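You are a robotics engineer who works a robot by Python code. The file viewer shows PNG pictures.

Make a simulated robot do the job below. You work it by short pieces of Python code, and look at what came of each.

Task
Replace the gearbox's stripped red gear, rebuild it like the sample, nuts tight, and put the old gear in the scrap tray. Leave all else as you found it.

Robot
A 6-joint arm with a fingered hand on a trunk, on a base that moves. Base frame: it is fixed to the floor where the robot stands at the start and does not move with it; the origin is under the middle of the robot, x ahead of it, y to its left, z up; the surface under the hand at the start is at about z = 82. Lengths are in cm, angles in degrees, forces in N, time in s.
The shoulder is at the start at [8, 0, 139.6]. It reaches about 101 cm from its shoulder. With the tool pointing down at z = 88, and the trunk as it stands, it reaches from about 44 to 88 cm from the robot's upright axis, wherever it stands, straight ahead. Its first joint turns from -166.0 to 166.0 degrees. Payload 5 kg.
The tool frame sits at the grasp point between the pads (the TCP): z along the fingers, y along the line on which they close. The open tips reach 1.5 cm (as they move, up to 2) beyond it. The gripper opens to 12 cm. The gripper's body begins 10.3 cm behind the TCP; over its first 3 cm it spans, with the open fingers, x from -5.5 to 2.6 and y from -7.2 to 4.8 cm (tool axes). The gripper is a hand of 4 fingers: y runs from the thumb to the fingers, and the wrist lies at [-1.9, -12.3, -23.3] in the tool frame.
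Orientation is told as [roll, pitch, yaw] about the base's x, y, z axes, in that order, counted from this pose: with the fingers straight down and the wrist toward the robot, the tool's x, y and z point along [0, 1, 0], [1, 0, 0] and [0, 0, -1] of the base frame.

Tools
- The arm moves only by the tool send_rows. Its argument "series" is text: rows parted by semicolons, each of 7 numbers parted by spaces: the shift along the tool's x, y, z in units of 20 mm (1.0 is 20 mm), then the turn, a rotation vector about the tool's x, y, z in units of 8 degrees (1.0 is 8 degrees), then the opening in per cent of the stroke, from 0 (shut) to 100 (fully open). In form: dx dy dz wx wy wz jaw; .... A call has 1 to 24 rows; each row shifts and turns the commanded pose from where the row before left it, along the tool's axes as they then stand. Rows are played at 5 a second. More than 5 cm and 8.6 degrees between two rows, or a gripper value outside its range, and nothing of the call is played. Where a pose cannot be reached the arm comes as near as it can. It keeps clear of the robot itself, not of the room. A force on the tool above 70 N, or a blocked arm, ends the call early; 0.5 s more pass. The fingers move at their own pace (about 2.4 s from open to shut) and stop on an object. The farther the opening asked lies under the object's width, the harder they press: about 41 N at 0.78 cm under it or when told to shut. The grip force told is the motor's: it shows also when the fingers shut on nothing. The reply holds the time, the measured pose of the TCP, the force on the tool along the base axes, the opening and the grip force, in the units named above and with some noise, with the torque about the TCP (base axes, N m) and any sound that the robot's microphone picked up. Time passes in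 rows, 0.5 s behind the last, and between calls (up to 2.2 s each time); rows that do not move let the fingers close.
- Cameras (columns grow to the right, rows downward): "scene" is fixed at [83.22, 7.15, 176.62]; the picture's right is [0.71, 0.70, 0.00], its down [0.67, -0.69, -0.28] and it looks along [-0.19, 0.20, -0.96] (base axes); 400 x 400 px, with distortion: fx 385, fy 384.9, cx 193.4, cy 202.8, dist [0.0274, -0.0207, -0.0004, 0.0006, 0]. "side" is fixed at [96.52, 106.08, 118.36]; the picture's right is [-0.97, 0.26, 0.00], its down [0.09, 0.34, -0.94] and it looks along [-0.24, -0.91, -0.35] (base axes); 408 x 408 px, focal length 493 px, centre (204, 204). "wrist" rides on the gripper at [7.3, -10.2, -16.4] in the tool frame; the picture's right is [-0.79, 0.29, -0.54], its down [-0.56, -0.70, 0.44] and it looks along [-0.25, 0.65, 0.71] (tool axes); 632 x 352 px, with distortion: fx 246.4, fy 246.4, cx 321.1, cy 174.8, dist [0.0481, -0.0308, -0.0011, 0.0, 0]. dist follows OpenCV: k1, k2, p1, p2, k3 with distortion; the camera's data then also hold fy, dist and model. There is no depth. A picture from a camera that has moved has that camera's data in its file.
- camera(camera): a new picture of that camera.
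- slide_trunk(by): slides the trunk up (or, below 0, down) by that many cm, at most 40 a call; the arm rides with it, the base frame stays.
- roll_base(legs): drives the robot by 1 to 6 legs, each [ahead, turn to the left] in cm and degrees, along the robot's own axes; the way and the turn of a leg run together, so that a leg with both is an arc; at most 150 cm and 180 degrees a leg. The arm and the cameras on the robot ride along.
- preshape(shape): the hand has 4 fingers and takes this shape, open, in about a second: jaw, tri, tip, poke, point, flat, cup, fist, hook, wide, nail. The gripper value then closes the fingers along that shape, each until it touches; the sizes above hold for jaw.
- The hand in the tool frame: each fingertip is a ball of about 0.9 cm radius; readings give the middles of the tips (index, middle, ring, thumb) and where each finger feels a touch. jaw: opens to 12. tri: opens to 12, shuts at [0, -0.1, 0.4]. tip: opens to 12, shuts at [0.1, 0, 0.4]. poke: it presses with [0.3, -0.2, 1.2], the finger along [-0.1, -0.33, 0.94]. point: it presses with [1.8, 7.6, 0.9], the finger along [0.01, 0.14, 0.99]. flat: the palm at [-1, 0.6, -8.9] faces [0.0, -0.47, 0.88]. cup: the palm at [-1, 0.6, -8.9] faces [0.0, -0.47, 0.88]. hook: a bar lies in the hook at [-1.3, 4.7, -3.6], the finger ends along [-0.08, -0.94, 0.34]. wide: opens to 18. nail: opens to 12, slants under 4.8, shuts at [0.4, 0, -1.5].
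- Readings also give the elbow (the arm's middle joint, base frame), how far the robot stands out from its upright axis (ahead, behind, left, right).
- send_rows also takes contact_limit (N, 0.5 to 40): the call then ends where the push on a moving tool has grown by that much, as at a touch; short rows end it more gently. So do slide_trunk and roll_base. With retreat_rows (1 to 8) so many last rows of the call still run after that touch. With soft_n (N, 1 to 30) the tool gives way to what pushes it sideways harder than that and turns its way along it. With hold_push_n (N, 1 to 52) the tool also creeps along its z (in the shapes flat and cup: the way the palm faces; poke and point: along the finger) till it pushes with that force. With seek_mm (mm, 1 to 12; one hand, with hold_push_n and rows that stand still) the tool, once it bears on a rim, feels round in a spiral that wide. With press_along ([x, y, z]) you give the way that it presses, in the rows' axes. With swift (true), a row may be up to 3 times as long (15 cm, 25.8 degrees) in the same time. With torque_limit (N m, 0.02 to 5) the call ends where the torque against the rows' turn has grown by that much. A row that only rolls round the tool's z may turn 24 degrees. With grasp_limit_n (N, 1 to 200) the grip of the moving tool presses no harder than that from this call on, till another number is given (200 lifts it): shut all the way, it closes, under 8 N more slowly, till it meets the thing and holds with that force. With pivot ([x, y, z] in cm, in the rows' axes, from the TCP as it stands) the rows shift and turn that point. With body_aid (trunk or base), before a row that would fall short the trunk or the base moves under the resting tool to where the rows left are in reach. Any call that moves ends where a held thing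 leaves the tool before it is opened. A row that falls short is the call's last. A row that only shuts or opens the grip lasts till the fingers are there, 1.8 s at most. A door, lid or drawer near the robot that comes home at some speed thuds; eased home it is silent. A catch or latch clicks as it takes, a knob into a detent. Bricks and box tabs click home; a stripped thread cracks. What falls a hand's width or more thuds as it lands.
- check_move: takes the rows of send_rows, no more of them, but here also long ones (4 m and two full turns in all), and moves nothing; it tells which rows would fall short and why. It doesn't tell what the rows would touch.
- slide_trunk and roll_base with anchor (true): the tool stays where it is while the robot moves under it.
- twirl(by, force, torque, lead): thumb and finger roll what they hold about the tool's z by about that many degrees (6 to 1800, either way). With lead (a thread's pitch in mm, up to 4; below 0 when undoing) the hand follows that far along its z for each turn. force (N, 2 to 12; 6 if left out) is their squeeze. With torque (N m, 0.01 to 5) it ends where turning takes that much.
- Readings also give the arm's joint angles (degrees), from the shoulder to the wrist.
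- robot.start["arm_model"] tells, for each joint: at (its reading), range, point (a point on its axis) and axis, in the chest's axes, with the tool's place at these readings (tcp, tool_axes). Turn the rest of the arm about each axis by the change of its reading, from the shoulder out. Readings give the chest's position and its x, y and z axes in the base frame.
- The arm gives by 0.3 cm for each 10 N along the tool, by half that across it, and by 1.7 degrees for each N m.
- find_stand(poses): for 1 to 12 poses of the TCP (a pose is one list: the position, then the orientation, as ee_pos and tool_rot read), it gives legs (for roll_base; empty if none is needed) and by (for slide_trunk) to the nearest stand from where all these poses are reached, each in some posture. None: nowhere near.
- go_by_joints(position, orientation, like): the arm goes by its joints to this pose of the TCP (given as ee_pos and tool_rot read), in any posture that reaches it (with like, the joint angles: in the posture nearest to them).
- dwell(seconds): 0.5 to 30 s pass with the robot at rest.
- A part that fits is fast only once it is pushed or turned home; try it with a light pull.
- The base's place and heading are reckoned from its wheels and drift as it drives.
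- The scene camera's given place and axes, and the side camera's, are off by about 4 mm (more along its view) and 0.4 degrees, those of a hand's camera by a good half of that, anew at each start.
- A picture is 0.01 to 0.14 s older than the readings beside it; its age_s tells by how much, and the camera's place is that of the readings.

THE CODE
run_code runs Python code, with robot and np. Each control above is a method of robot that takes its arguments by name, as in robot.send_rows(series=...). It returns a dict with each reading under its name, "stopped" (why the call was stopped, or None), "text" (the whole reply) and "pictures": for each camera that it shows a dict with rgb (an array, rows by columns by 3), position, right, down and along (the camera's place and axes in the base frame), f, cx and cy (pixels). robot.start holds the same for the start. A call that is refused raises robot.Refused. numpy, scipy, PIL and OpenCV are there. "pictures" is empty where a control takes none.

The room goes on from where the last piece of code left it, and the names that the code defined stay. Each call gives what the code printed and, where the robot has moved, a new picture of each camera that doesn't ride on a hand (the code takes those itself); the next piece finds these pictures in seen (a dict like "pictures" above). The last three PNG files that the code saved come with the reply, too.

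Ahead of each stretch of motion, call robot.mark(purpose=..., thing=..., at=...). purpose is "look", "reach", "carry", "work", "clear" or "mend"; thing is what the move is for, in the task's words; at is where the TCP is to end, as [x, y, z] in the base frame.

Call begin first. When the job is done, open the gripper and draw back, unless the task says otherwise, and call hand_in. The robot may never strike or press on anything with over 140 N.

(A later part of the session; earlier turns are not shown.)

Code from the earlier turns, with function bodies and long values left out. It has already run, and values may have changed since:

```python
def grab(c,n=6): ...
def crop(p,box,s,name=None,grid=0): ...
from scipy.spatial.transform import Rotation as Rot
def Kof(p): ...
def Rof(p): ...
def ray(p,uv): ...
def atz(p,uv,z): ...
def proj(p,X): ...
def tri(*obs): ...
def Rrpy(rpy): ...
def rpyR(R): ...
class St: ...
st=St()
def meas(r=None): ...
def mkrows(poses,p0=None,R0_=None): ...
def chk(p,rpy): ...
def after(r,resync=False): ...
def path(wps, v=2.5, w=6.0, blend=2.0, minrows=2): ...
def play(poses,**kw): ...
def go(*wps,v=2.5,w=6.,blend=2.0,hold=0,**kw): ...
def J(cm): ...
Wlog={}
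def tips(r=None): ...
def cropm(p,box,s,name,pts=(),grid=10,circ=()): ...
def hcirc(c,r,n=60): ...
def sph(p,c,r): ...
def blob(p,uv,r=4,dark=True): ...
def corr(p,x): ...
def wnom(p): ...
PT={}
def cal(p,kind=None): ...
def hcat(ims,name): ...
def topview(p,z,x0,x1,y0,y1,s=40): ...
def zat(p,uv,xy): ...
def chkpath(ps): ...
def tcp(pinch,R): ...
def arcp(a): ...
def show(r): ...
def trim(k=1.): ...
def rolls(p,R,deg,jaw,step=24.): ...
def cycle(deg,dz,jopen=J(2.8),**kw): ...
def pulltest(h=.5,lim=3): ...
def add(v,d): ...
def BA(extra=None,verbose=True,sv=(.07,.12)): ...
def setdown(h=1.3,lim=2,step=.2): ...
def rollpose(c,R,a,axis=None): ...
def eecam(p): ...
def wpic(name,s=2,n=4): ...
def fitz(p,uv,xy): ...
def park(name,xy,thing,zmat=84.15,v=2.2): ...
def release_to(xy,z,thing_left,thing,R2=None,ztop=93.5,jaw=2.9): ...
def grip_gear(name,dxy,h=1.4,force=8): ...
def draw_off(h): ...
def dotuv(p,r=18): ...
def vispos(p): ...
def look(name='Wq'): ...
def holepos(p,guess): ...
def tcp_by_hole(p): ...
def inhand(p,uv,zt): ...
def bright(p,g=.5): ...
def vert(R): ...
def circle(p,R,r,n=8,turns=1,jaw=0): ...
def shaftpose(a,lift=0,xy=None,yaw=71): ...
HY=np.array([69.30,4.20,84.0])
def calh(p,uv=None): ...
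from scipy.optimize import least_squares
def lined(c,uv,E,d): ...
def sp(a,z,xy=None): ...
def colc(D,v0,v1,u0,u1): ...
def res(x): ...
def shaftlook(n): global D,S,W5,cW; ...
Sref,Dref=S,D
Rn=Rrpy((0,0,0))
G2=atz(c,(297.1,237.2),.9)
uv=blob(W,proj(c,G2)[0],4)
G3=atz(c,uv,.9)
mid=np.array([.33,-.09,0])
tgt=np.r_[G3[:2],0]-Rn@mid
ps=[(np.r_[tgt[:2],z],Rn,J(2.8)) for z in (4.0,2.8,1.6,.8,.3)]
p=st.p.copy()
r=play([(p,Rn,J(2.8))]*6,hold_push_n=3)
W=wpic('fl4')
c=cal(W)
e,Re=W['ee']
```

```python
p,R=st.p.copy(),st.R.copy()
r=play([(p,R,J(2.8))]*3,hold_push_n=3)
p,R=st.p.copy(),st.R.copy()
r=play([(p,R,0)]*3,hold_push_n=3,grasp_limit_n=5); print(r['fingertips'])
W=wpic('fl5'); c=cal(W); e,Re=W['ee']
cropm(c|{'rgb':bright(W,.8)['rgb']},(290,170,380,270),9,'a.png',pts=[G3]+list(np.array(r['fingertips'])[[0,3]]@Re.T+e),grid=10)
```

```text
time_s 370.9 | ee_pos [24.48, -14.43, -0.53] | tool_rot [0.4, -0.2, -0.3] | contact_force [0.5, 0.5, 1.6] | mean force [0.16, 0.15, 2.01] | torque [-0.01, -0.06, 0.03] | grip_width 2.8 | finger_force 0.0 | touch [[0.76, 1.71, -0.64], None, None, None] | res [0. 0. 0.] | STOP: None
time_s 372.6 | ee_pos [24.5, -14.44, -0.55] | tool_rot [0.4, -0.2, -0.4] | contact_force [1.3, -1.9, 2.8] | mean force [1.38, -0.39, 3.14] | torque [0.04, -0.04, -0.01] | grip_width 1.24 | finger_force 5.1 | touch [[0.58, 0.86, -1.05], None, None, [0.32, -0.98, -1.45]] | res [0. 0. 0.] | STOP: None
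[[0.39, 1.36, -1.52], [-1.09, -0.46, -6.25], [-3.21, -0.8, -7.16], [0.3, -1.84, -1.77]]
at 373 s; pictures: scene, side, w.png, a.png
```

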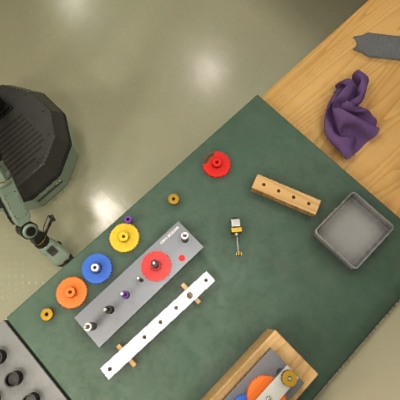

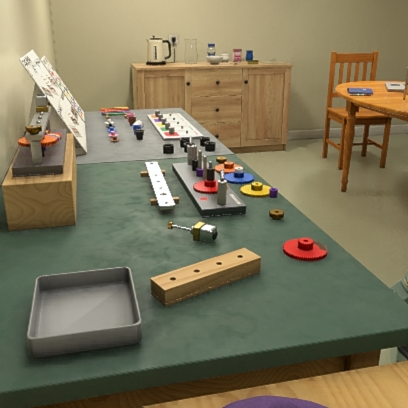

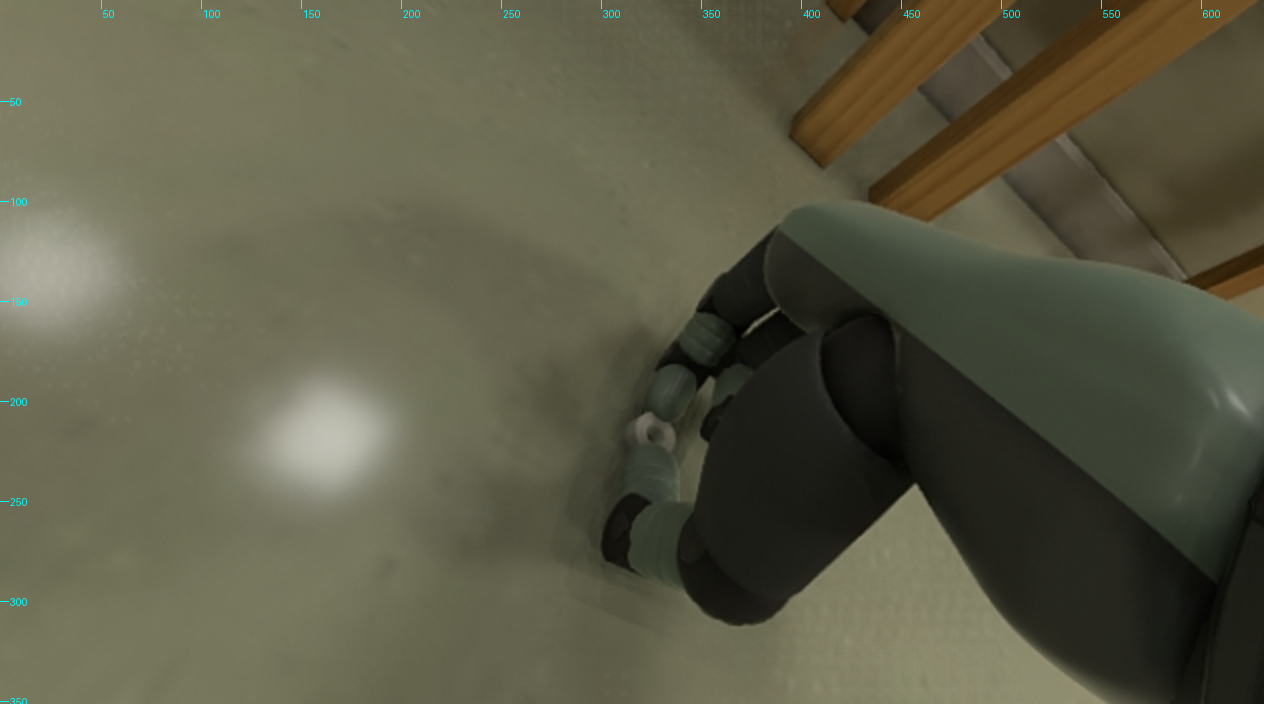

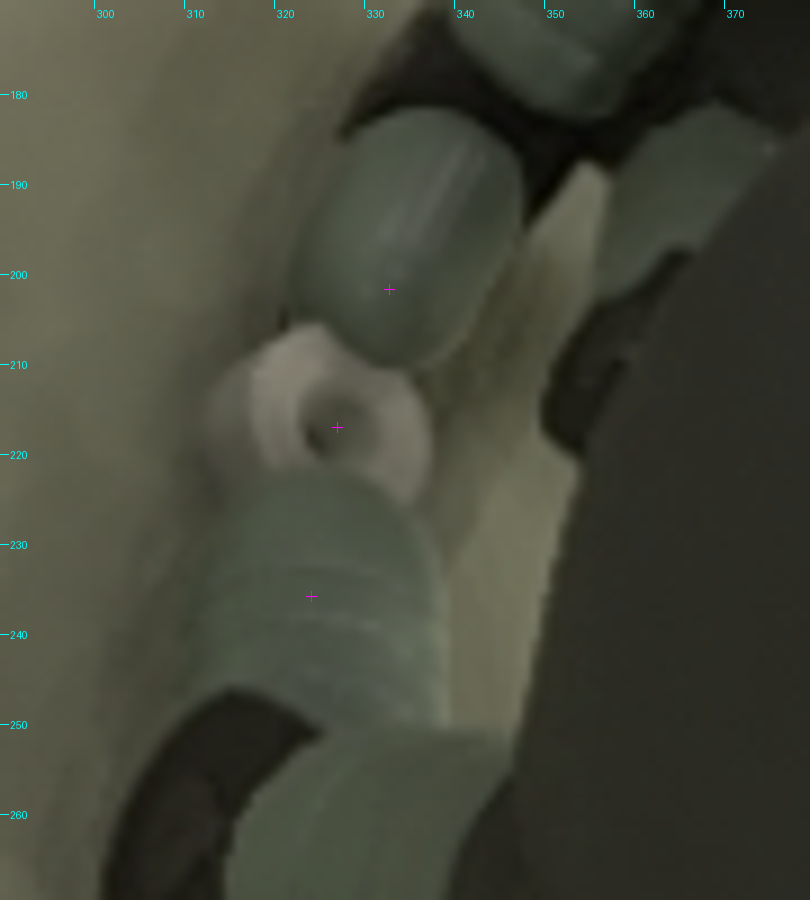

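```python
p,R=st.p.copy(),st.R.copy()
robot.mark(purpose='mend',thing='grey spacer, up from the floor',at=[27,-5,44])
r=play([(p+[0,0,z],R,0) for z in (.5,1.3,2.1,2.9,3.7,4.5)]); print(r['fingertips'])
W=wpic('fl6'); crop(bright(W,.8),(290,170,380,270),9,'a.png',10)
```

```text
time_s 374.3 | ee_pos [24.51, -14.55, 3.82] | tool_rot [0.4, -0.1, -0.4] | contact_force [-0.1, 0.7, -0.2] | torque [-0.04, 0.03, 0.0] | grip_width 1.13 | finger_force 5.2 | touch [[0.42, 0.64, -1.36], None, None, [0.35, -1.06, -1.43]] | res [ 0.01 -0.11 -0.13] | STOP: None
[[0.39, 1.36, -1.52], [-1.03, -0.43, -6.7], [-3.28, -0.61, -7.68], [0.3, -1.84, -1.77]]
at 374 s; pictures: scene, side, w.png, a.png
```

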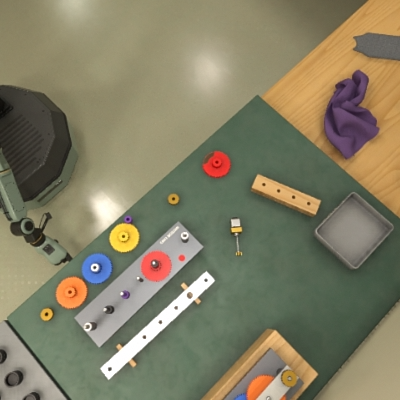

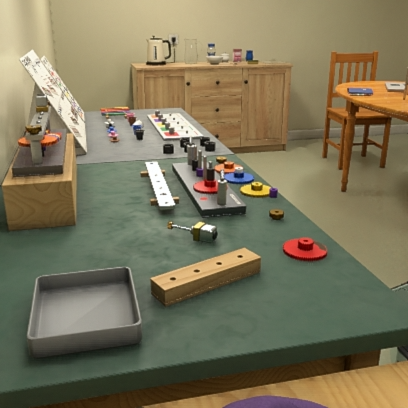

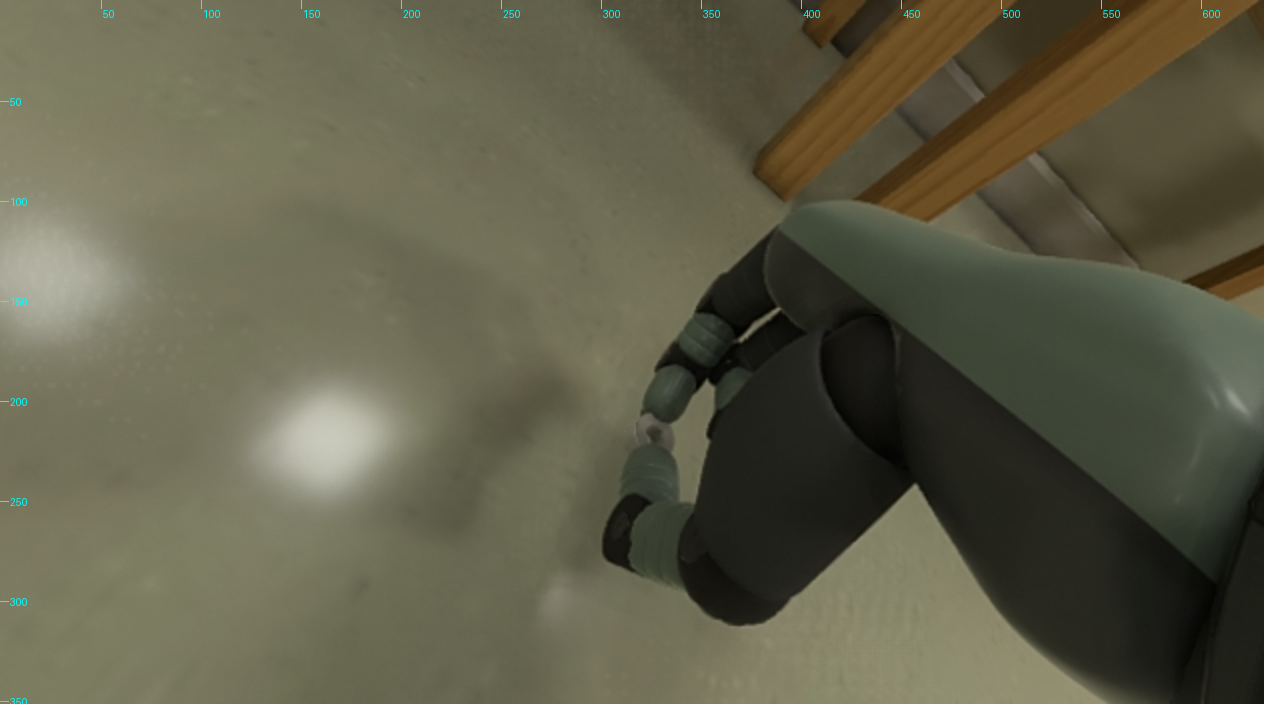

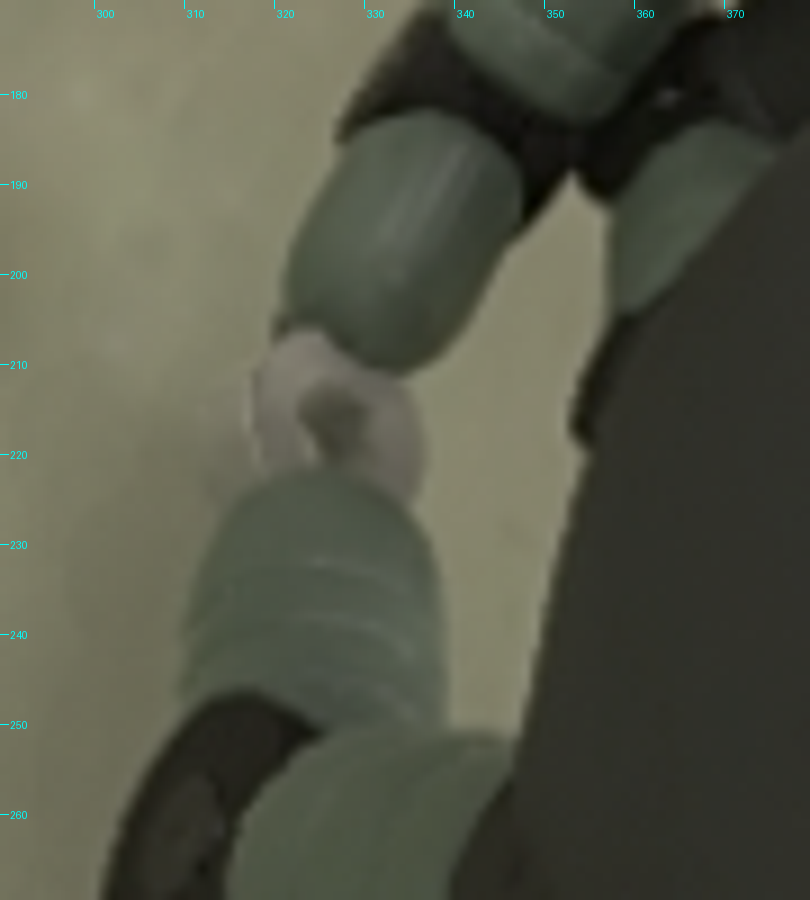

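```python
Rk=Rrpy((0,0,20))
ps=path([((26,-12,16),(0,0,3)),((40.5,3.5,42.5),Rk)],v=2.8,w=5,blend=4); ps=[(p,R,0) for p,R,j in ps]
print(len(ps),chkpath(ps))
assert chkpath(ps).startswith('every')
robot.mark(purpose='mend',thing='grey spacer, back to the yellow shaft',at=[68.5,3.5,94.5])
r=play(ps)
if not r['stopped']: r=after(robot.slide_trunk(by=40),resync=True)
if not r['stopped']: r=after(robot.slide_trunk(by=12),resync=True)
print(r['text'])
W=wpic('fl7'); crop(bright(W,.8),(290,170,380,270),9,'a.png',10)
```

```text
19 every row is in reach
time_s 378.6 | ee_pos [40.29, 3.54, 42.28] | tool_rot [0.0, 0.4, 20.2] | contact_force [-0.5, -0.3, 0.0] | torque [-0.04, 0.02, -0.01] | grip_width 1.13 | finger_force 4.9 | touch [[0.39, 0.64, -1.51], None, None, [0.42, -1.07, -1.41]] | res [-0.21  0.04 -0.22] | STOP: None
time_s 383.9 | ee_pos [40.48, 3.5, 82.31] | tool_rot [-0.1, 0.3, 20.2] | contact_force [-0.1, 0.0, -0.2] | torque [0.0, 0.0, 0.02] | grip_width 1.09 | finger_force 4.4 | touch [[0.4, 0.67, -1.2], None, None, [0.39, -0.96, -1.39]] | res [0. 0. 0.] | STOP: None
time_s 385.9 | ee_pos [40.39, 3.56, 94.24] | tool_rot [-0.1, 0.3, 20.2] | contact_force [0.4, 0.3, -0.1] | torque [0.02, -0.01, 0.0] | grip_width 1.09 | finger_force 5.2 | touch [[0.41, 0.78, -1.23], None, None, [0.45, -1.01, -1.41]] | res [0. 0. 0.] | STOP: None
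time_s: 385.9
ee_pos: [40.39, 3.56, 94.24]
tool_rot: [-0.1, 0.3, 20.2]
contact_force: [0.4, 0.3, -0.1]
torque: [0.02, -0.01, 0.0]
grip_width: 1.09
finger_force: 5.2
shape: nail
fingertips: [[0.39, 1.36, -1.52], [-1.03, -0.43, -6.7], [-3.28, -0.61, -7.68], [0.41, -1.83, -1.49]]
touch: [[0.41, 0.78, -1.23], -, -, [0.45, -1.01, -1.41]]
joint angles: [3.0, 21.7, 0.0, 100.0, 13.6, -87.3, -19.4]
elbow: [-1.24, -0.79, 103.29]
trunk travel left (down, up): [-67.4, 16.6]
robot x, y, heading: [-28.0, 0.03, 0.2]
stands out: [74.6, 29.6, 33.8, 33.8]
chest position: [-27.86, -0.04, 139.52]
chest axes: [[1.0, 0.0029, -0.0003], [-0.0029, 1.0, 0.0], [0.0003, 0.0, 1.0]]
at 386 s; pictures: scene, side, w.png, a.png
```

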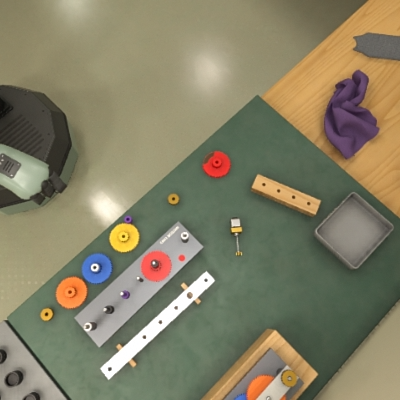

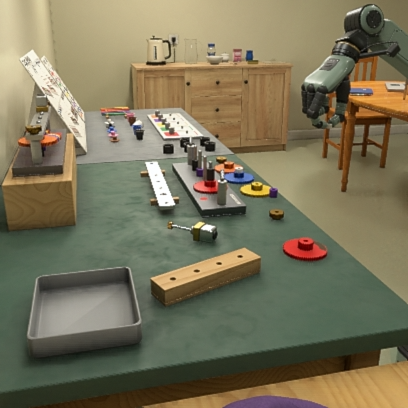

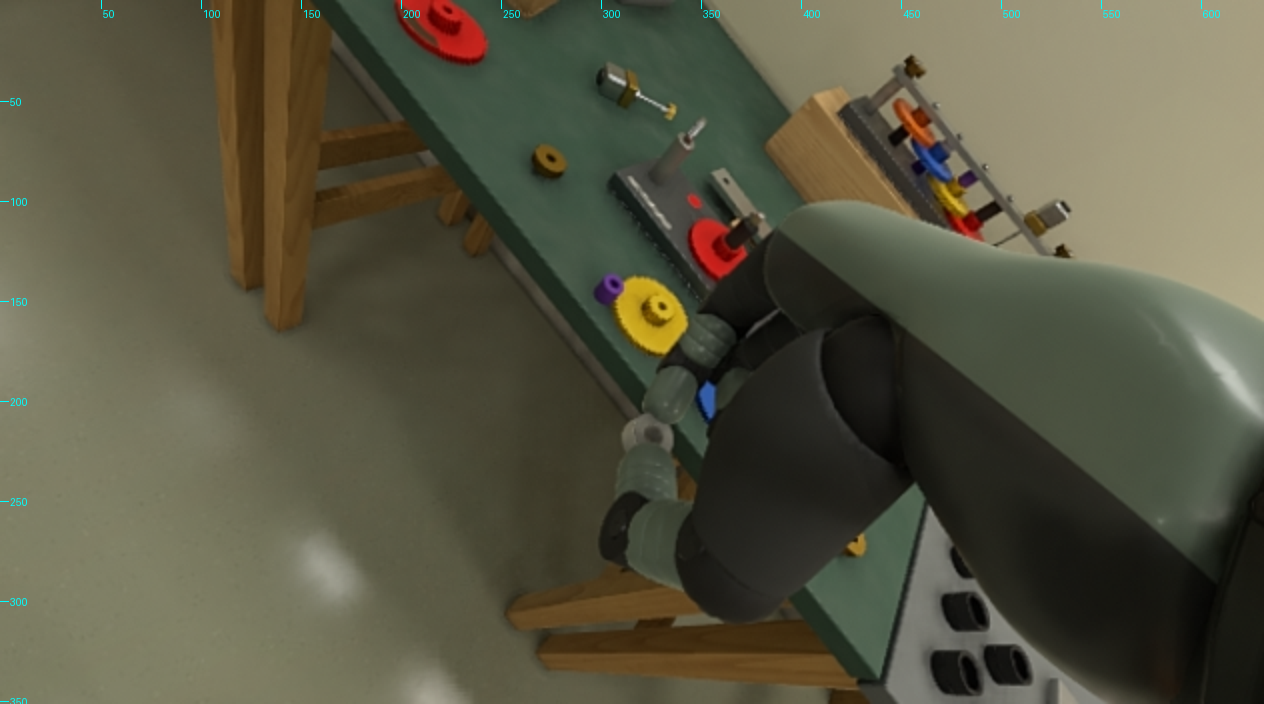

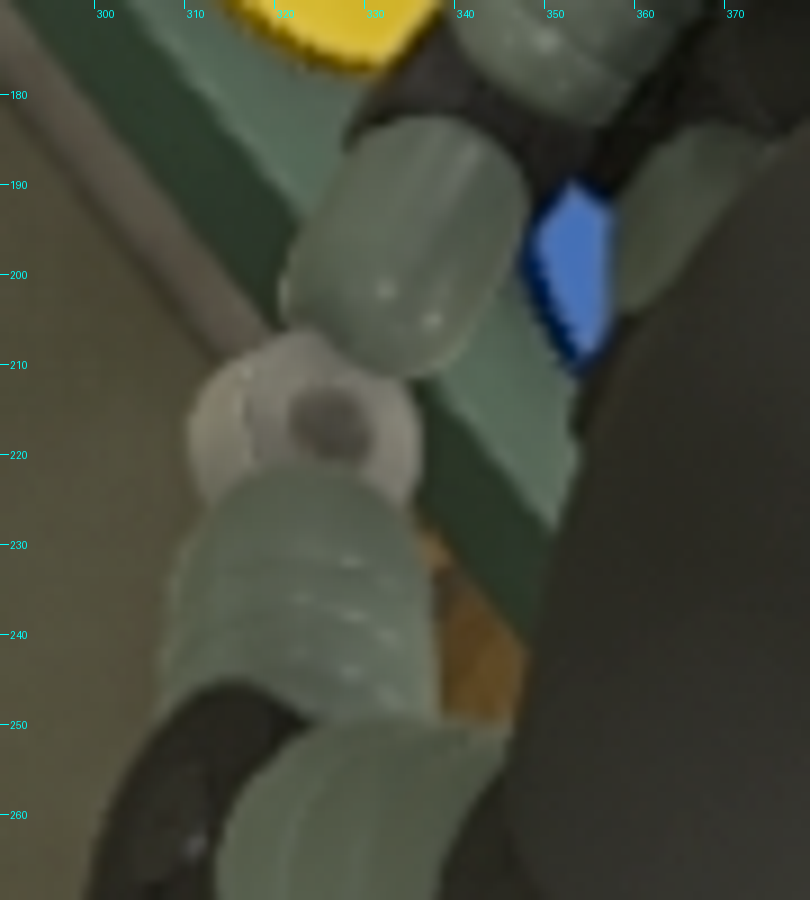

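```python
r=after(robot.roll_base(legs=[[28,0]]),resync=True); print(r['text'])
W=wpic('fl8'); D=grab('side'); c=cal(W)
cropm(c|{'rgb':bright(W,.8)['rgb']},(180,90,380,310),4,'a.png',pts=[PT['dot'],PT['nutA'],PT['c2'],HY,HY+[0,0,6.1],(69.38,9,90.15)],grid=10)
crop(D,(170,110,250,190),11,'d.png',10)
```

```text
time_s 388.7 | ee_pos [68.55, 3.21, 94.4] | tool_rot [0.0, 0.2, 19.9] | contact_force [0.6, 0.2, 0.4] | torque [0.03, 0.01, -0.03] | grip_width 1.06 | finger_force 4.7 | touch [[0.28, 0.63, -1.13], None, None, [0.4, -1.06, -1.42]] | res [0. 0. 0.] | STOP: None
time_s: 388.7
ee_pos: [68.55, 3.21, 94.4]
tool_rot: [0.0, 0.2, 19.9]
contact_force: [0.6, 0.2, 0.4]
torque: [0.03, 0.01, -0.03]
grip_width: 1.06
finger_force: 4.7
shape: nail
fingertips: [[0.39, 1.36, -1.52], [-1.03, -0.43, -6.7], [-3.28, -0.61, -7.68], [0.15, -1.83, -1.58]]
touch: [[0.28, 0.63, -1.13], -, -, [0.4, -1.06, -1.42]]
joint angles: [3.0, 21.7, 0.0, 100.2, 13.6, -87.4, -19.4]
elbow: [26.94, -0.98, 103.11]
trunk travel left (down, up): [-67.3, 16.7]
robot x, y, heading: [0.06, 0.03, -0.4]
stands out: [74.5, 29.6, 33.8, 33.8]
chest position: [0.2, -0.08, 139.37]
chest axes: [[1.0, -0.0044, 0.0006], [0.0044, 1.0, 0.0], [-0.0006, 0.0, 1.0]]
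at 389 s; pictures: scene, side, w.png, a.png, d.png
```

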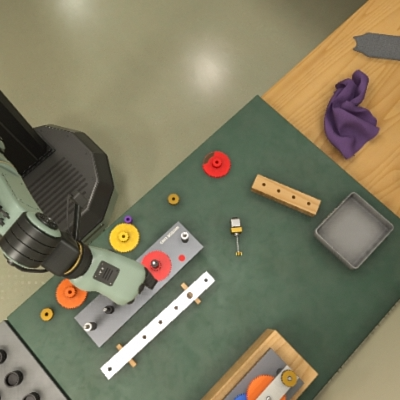

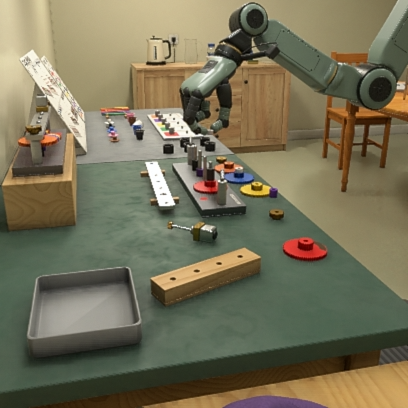

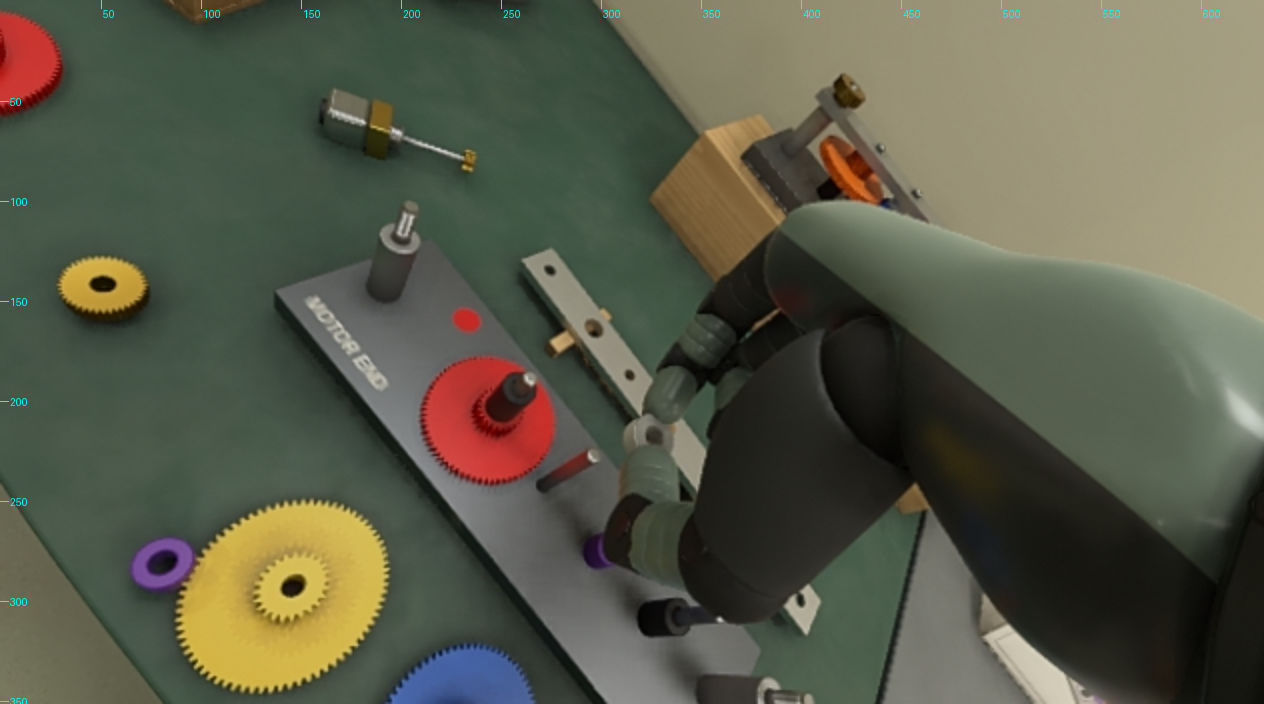

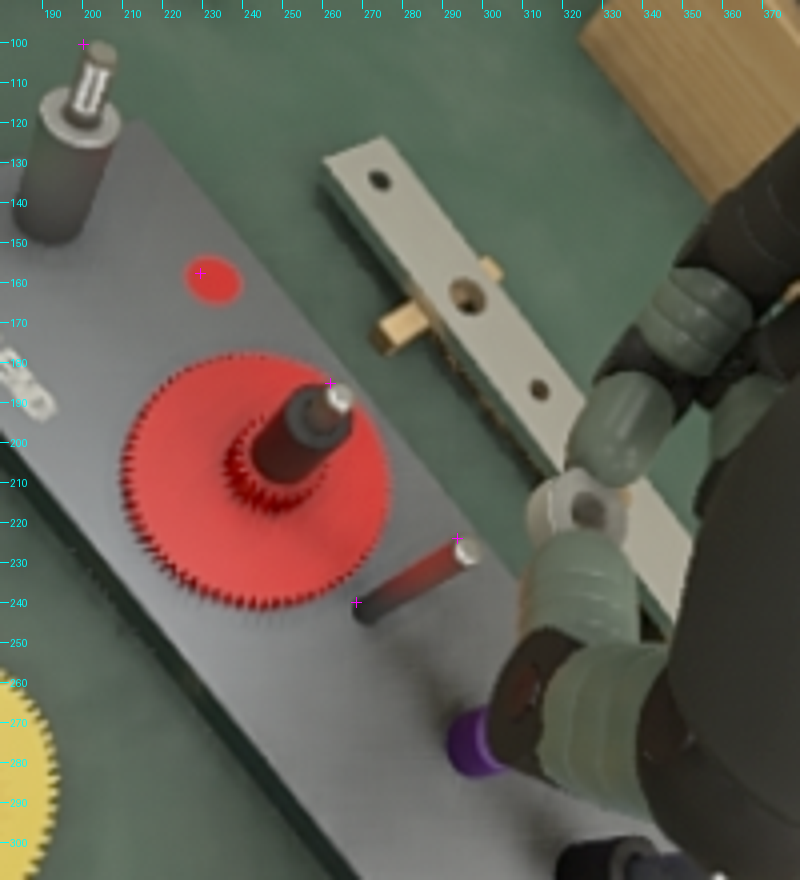

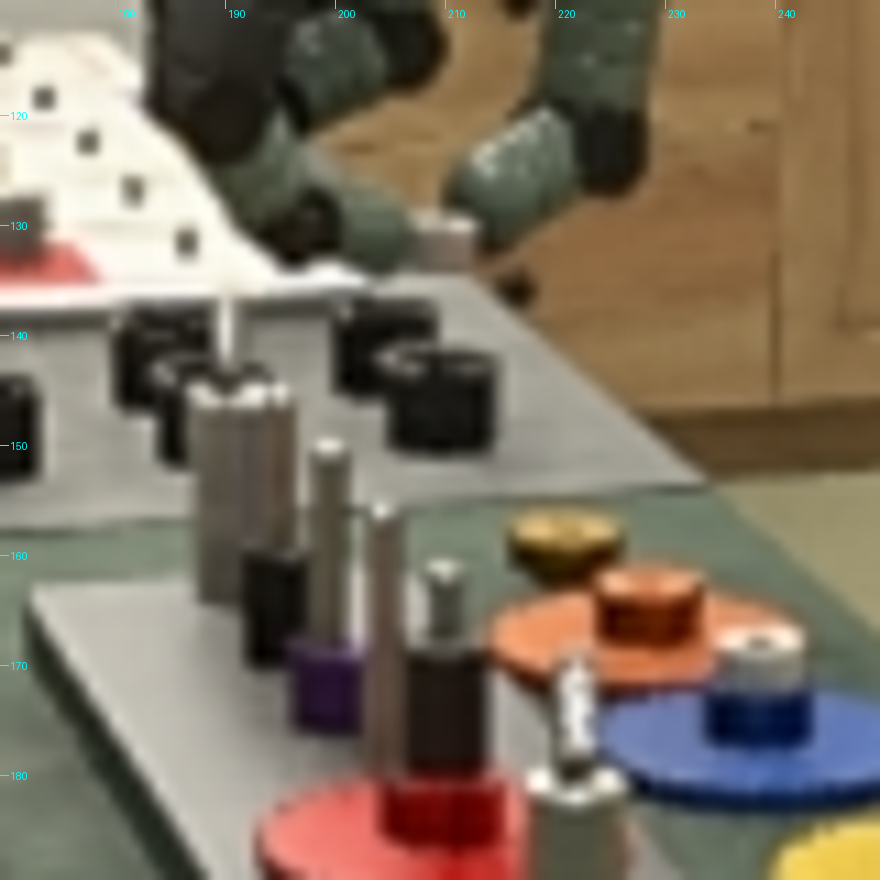

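```python
def fitoff(p,obs,rot=False,z=False):
    c=cal(p); e=p['ee'][0]
    def cam(x):
        q=dict(c); Rz=Rot.from_euler('z',x[3],degrees=True).as_matrix()
        q['position']=Rz@(c['position']-e)+e+x[:3]
        for k in('right','down','along'): q[k]=Rz@np.array(c[k])
        return q
    f=lambda x:np.r_[np.concatenate([proj(cam(x),X)[0]-uv for X,uv in obs]),x[2]*(2 if z else 30),x[3]*(.5 if rot else 30)]
    o=least_squares(f,np.zeros(4)); print('off',o.x.round(2),'res',o.fun.round(1)); return o.x,cam(o.x)
uvd=dotuv(W)[0]; print(uvd)
obs=[(PT['dot'],uvd),(PT['nutA'],(204.4,102.8)),(PT['c2'],(137.5,145.3)),(HY,(270.6,242.6))]
x,c=fitoff(W,obs,True,True); x,c=fitoff(W,obs)
OFF=x[:3].copy()
ST=tri((c,(296.0,227.4)),(cal(Sref),blob(Sref,(137.6,277.8),2,False)),(cal(Dref),(204.2,155.7))); print(ST)
for zt in (-1.45,-1.3): print(zt,inhand(W,(326.4,216.8),zt))
print(W['ee'][0]+OFF+W['ee'][1]@inhand(W,(326.4,216.8),-1.4), proj(cal(D),W['ee'][0]+OFF+W['ee'][1]@inhand(W,(326.4,216.8),-1.4)))
crop(bright(W,.8),(285,195,345,245),16,'a.png',5); crop(D,(198,120,222,140),36,'d.png',5)
```

```text
[232.85852195 159.63855067]
off [-0.05  0.37  0.02  0.42] res [-0.3  0.3  0.2  0.7 -0.4 -0.9  0.5 -0.2  0.   0.2]
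off [-0.13  0.39  0.    0.  ] res [-0.3  0.2  0.   0.8 -0.6 -0.5  1.1 -0.6  0.   0.1]
(array([69.25,  4.2 , 90.02]), [array([ 0.5, -0.4]), array([-0.1,  0. ]), array([0.2, 0.2])])
-1.45 [ 0.45920208 -0.15109854 -1.45      ]
-1.3 [ 0.38822095 -0.04695314 -1.3       ]
[68.20289251  3.89554343 95.81528938] [[208.63703141 129.42016903]]
at 389 s; pictures: a.png, d.png
```

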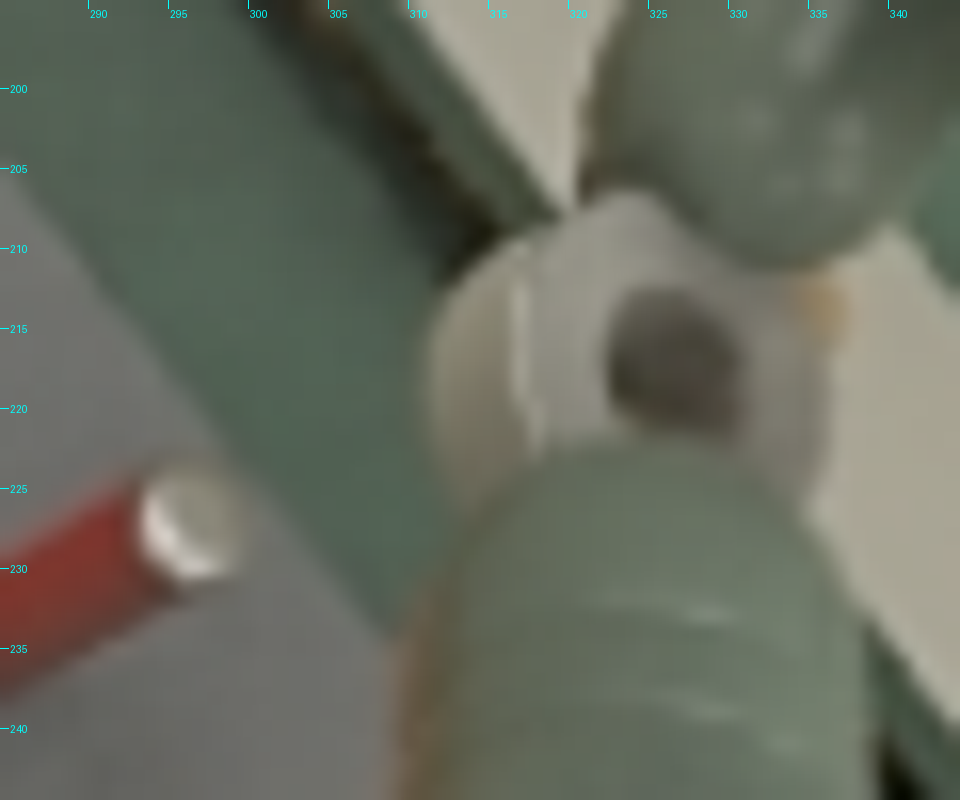

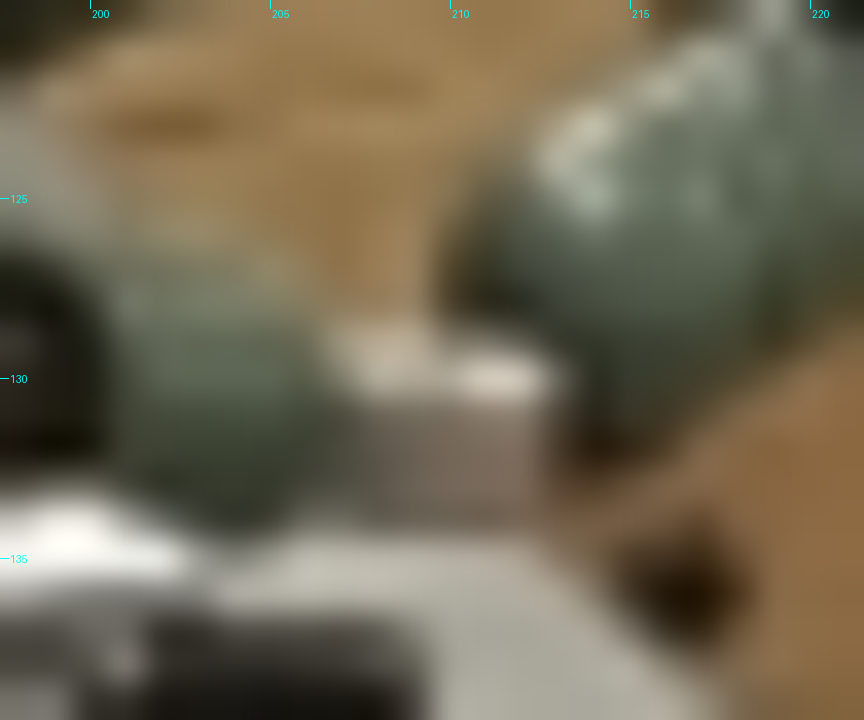

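```python
bore_t=inhand(W,(326.4,216.8),-1.4); e,Re=W['ee']; Bb=e+OFF+Re@bore_t-[0,0,.9]
dlt=np.array([69.26,4.2,90.35])-Bb; print(dlt)
p=st.p.copy(); R=st.R.copy()
robot.mark(purpose='mend',thing='grey spacer onto the yellow shaft',at=[69.4,3.5,85])
r=go((p+[dlt[0],dlt[1],dlt[2]+1.5],R,0),(p+dlt,R,0),v=1.2,blend=1)
def look2(n,box=(285,195,345,255),s=14,dbox=(192,142,218,166),pts=()):
    global W,D,c
    W=wpic(n); D=grab('side')
    try:
        x,c=fitoff(W,[(PT['dot'],dotuv(W)[0])])
    except Exception as ex:
        print(ex); c=dict(cal(W)); c['position']=c['position']+OFF; x=np.r_[OFF,0]
    cropm(c|{'rgb':bright(W,.8)['rgb']},box,s,'a.png',pts=pts,grid=5); crop(D,dbox,34,'d.png',5); return x[:3]
x=look2('gs1',pts=[(69.26,4.2,z) for z in (84,87,89,90.05,90.35,91.25)])
e,Re=W['ee']; print('bore top',e+x+Re@bore_t, proj(cal(D),e+x+Re@bore_t))
```

```text
[ 1.05710749  0.30445657 -4.56528938]
time_s 390.1 | ee_pos [69.47, 3.45, 89.69] | tool_rot [0.0, 0.3, 19.9] | contact_force [-0.1, 0.1, -0.7] | torque [-0.03, 0.02, 0.01] | grip_width 1.06 | finger_force 5.3 | touch [[0.35, 0.75, -1.08], None, None, [0.3, -0.98, -1.37]] | res [-0.14 -0.06 -0.14] | STOP: None
off [-0.09  0.48 -0.    0.  ] res [-0.  0. -0.  0.]
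bore top [69.12999868  4.28388634 91.06527035] [[205.0036048  151.31819764]]
at 390 s; pictures: scene, side, w.png, a.png, d.png
```

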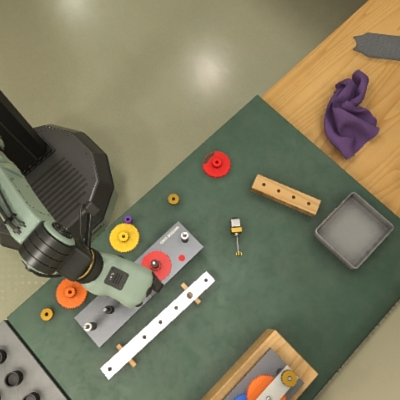

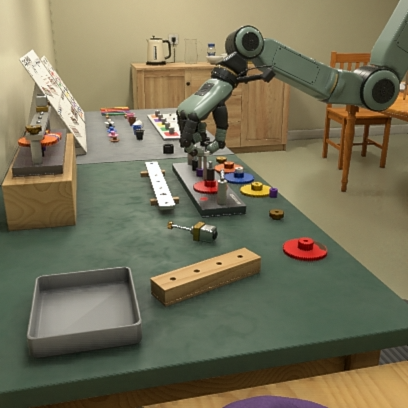

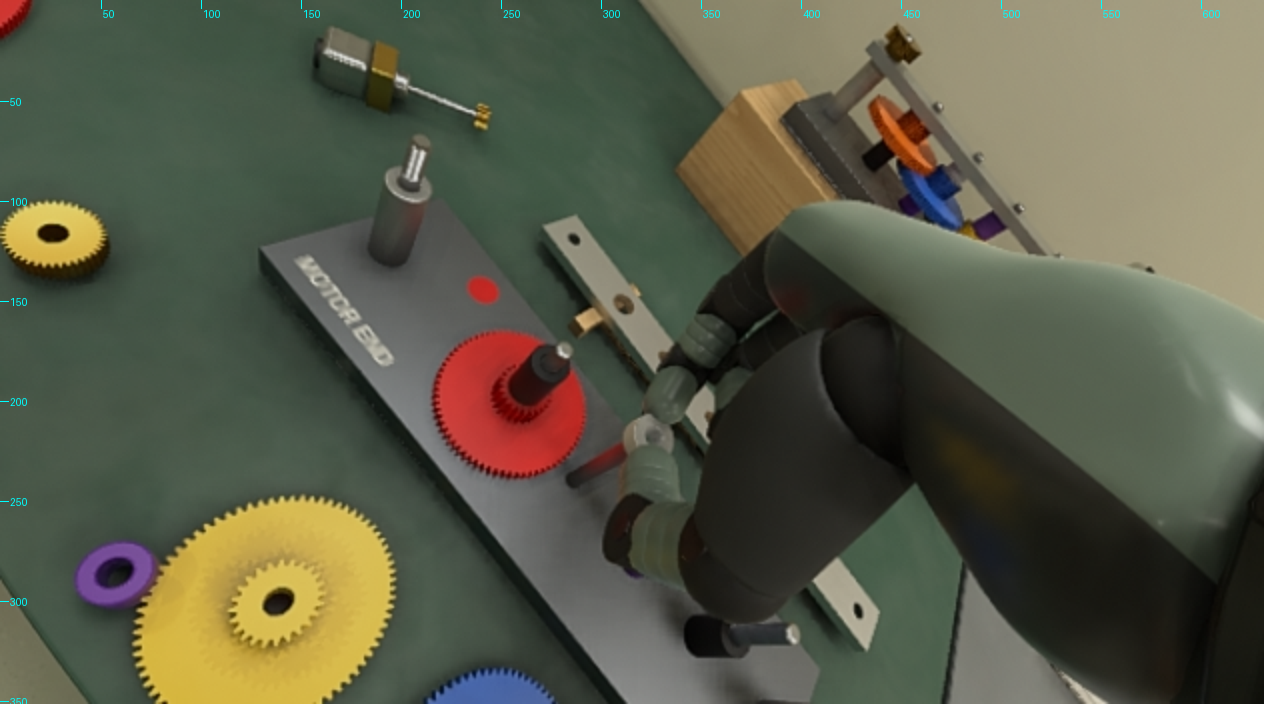

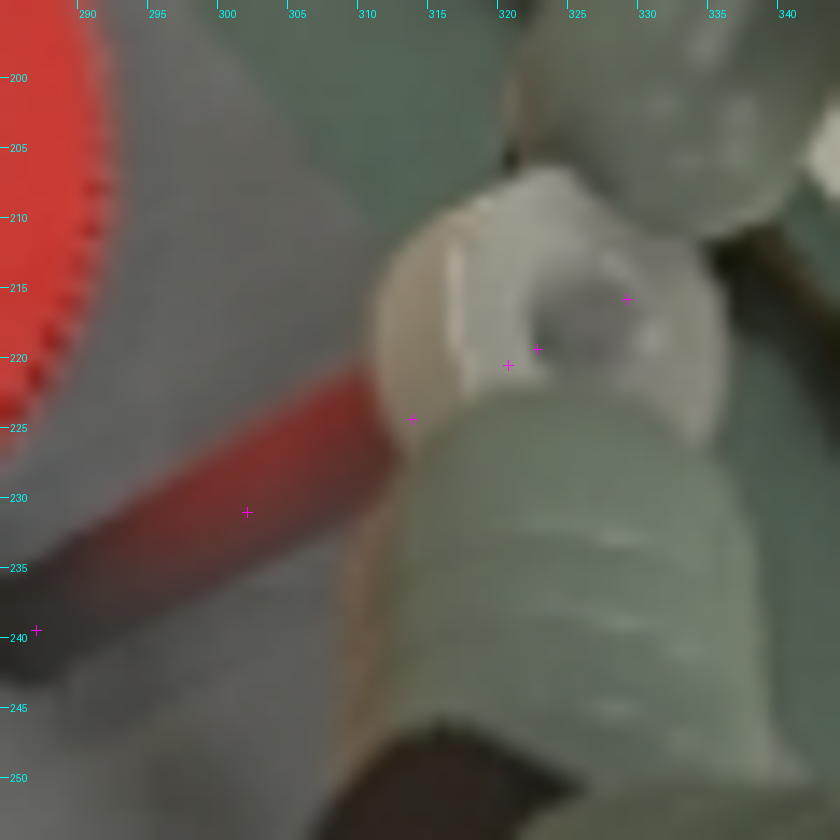

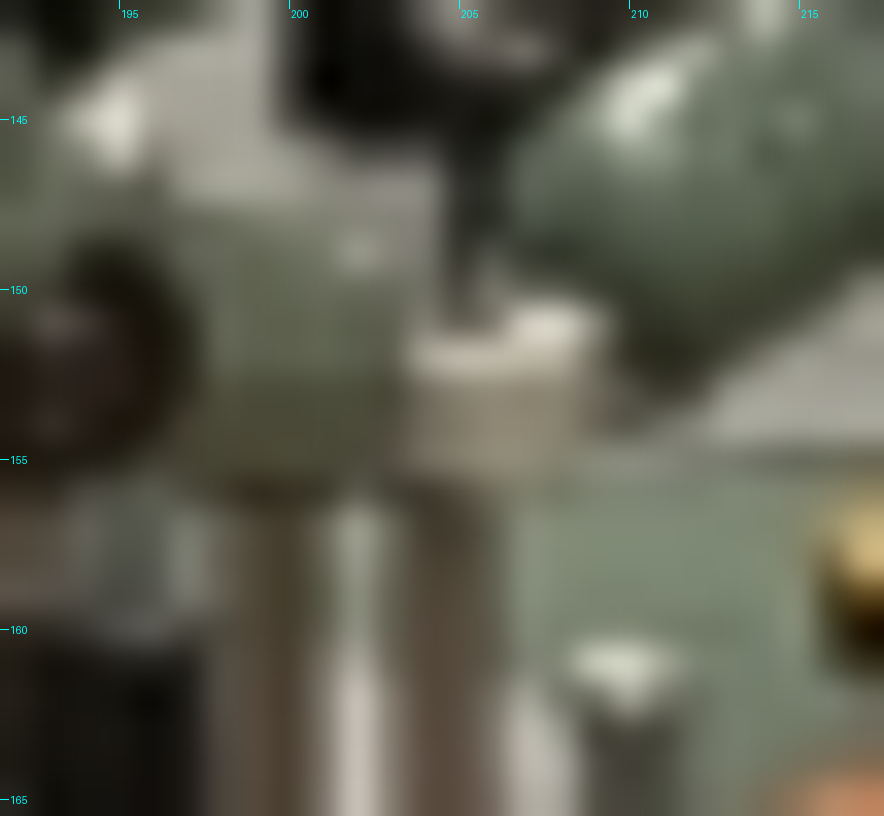

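```python
p=st.p+[.14,0,0]; R=st.R.copy()
r=play([(p+[0,0,.05],R,0),(p,R,0)]+[(p-[0,0,z],R,0) for z in (.12,.25,.4,.6,.85,1.15)],contact_limit=1.0)
x=look2('gs2',pts=[(69.26,4.2,z) for z in (84,87,89,90.05)]); print(r['fingertips'])
```

```text
time_s 391.8 | ee_pos [69.82, 3.29, 89.55] | tool_rot [0.0, 0.2, 19.9] | contact_force [0.4, 0.0, -0.1] | torque [0.02, 0.0, -0.02] | grip_width 1.1 | finger_force 4.6 | touch [[0.36, 0.78, -1.23], None, None, [0.31, -1.03, -1.42]] | res [0. 0. 0.] | STOP: stopped in row 6: the force on the tool changed by as much as was asked; the commanded pose now lies on the row's line, as far along as the tool got
off [-0.19  0.51 -0.    0.  ] res [ 0.  0. -0.  0.]
[[0.39, 1.36, -1.52], [-1.03, -0.43, -6.7], [-3.28, -0.61, -7.68], [0.29, -1.75, -1.62]]
at 392 s; pictures: scene, side, w.png, a.png, d.png
```

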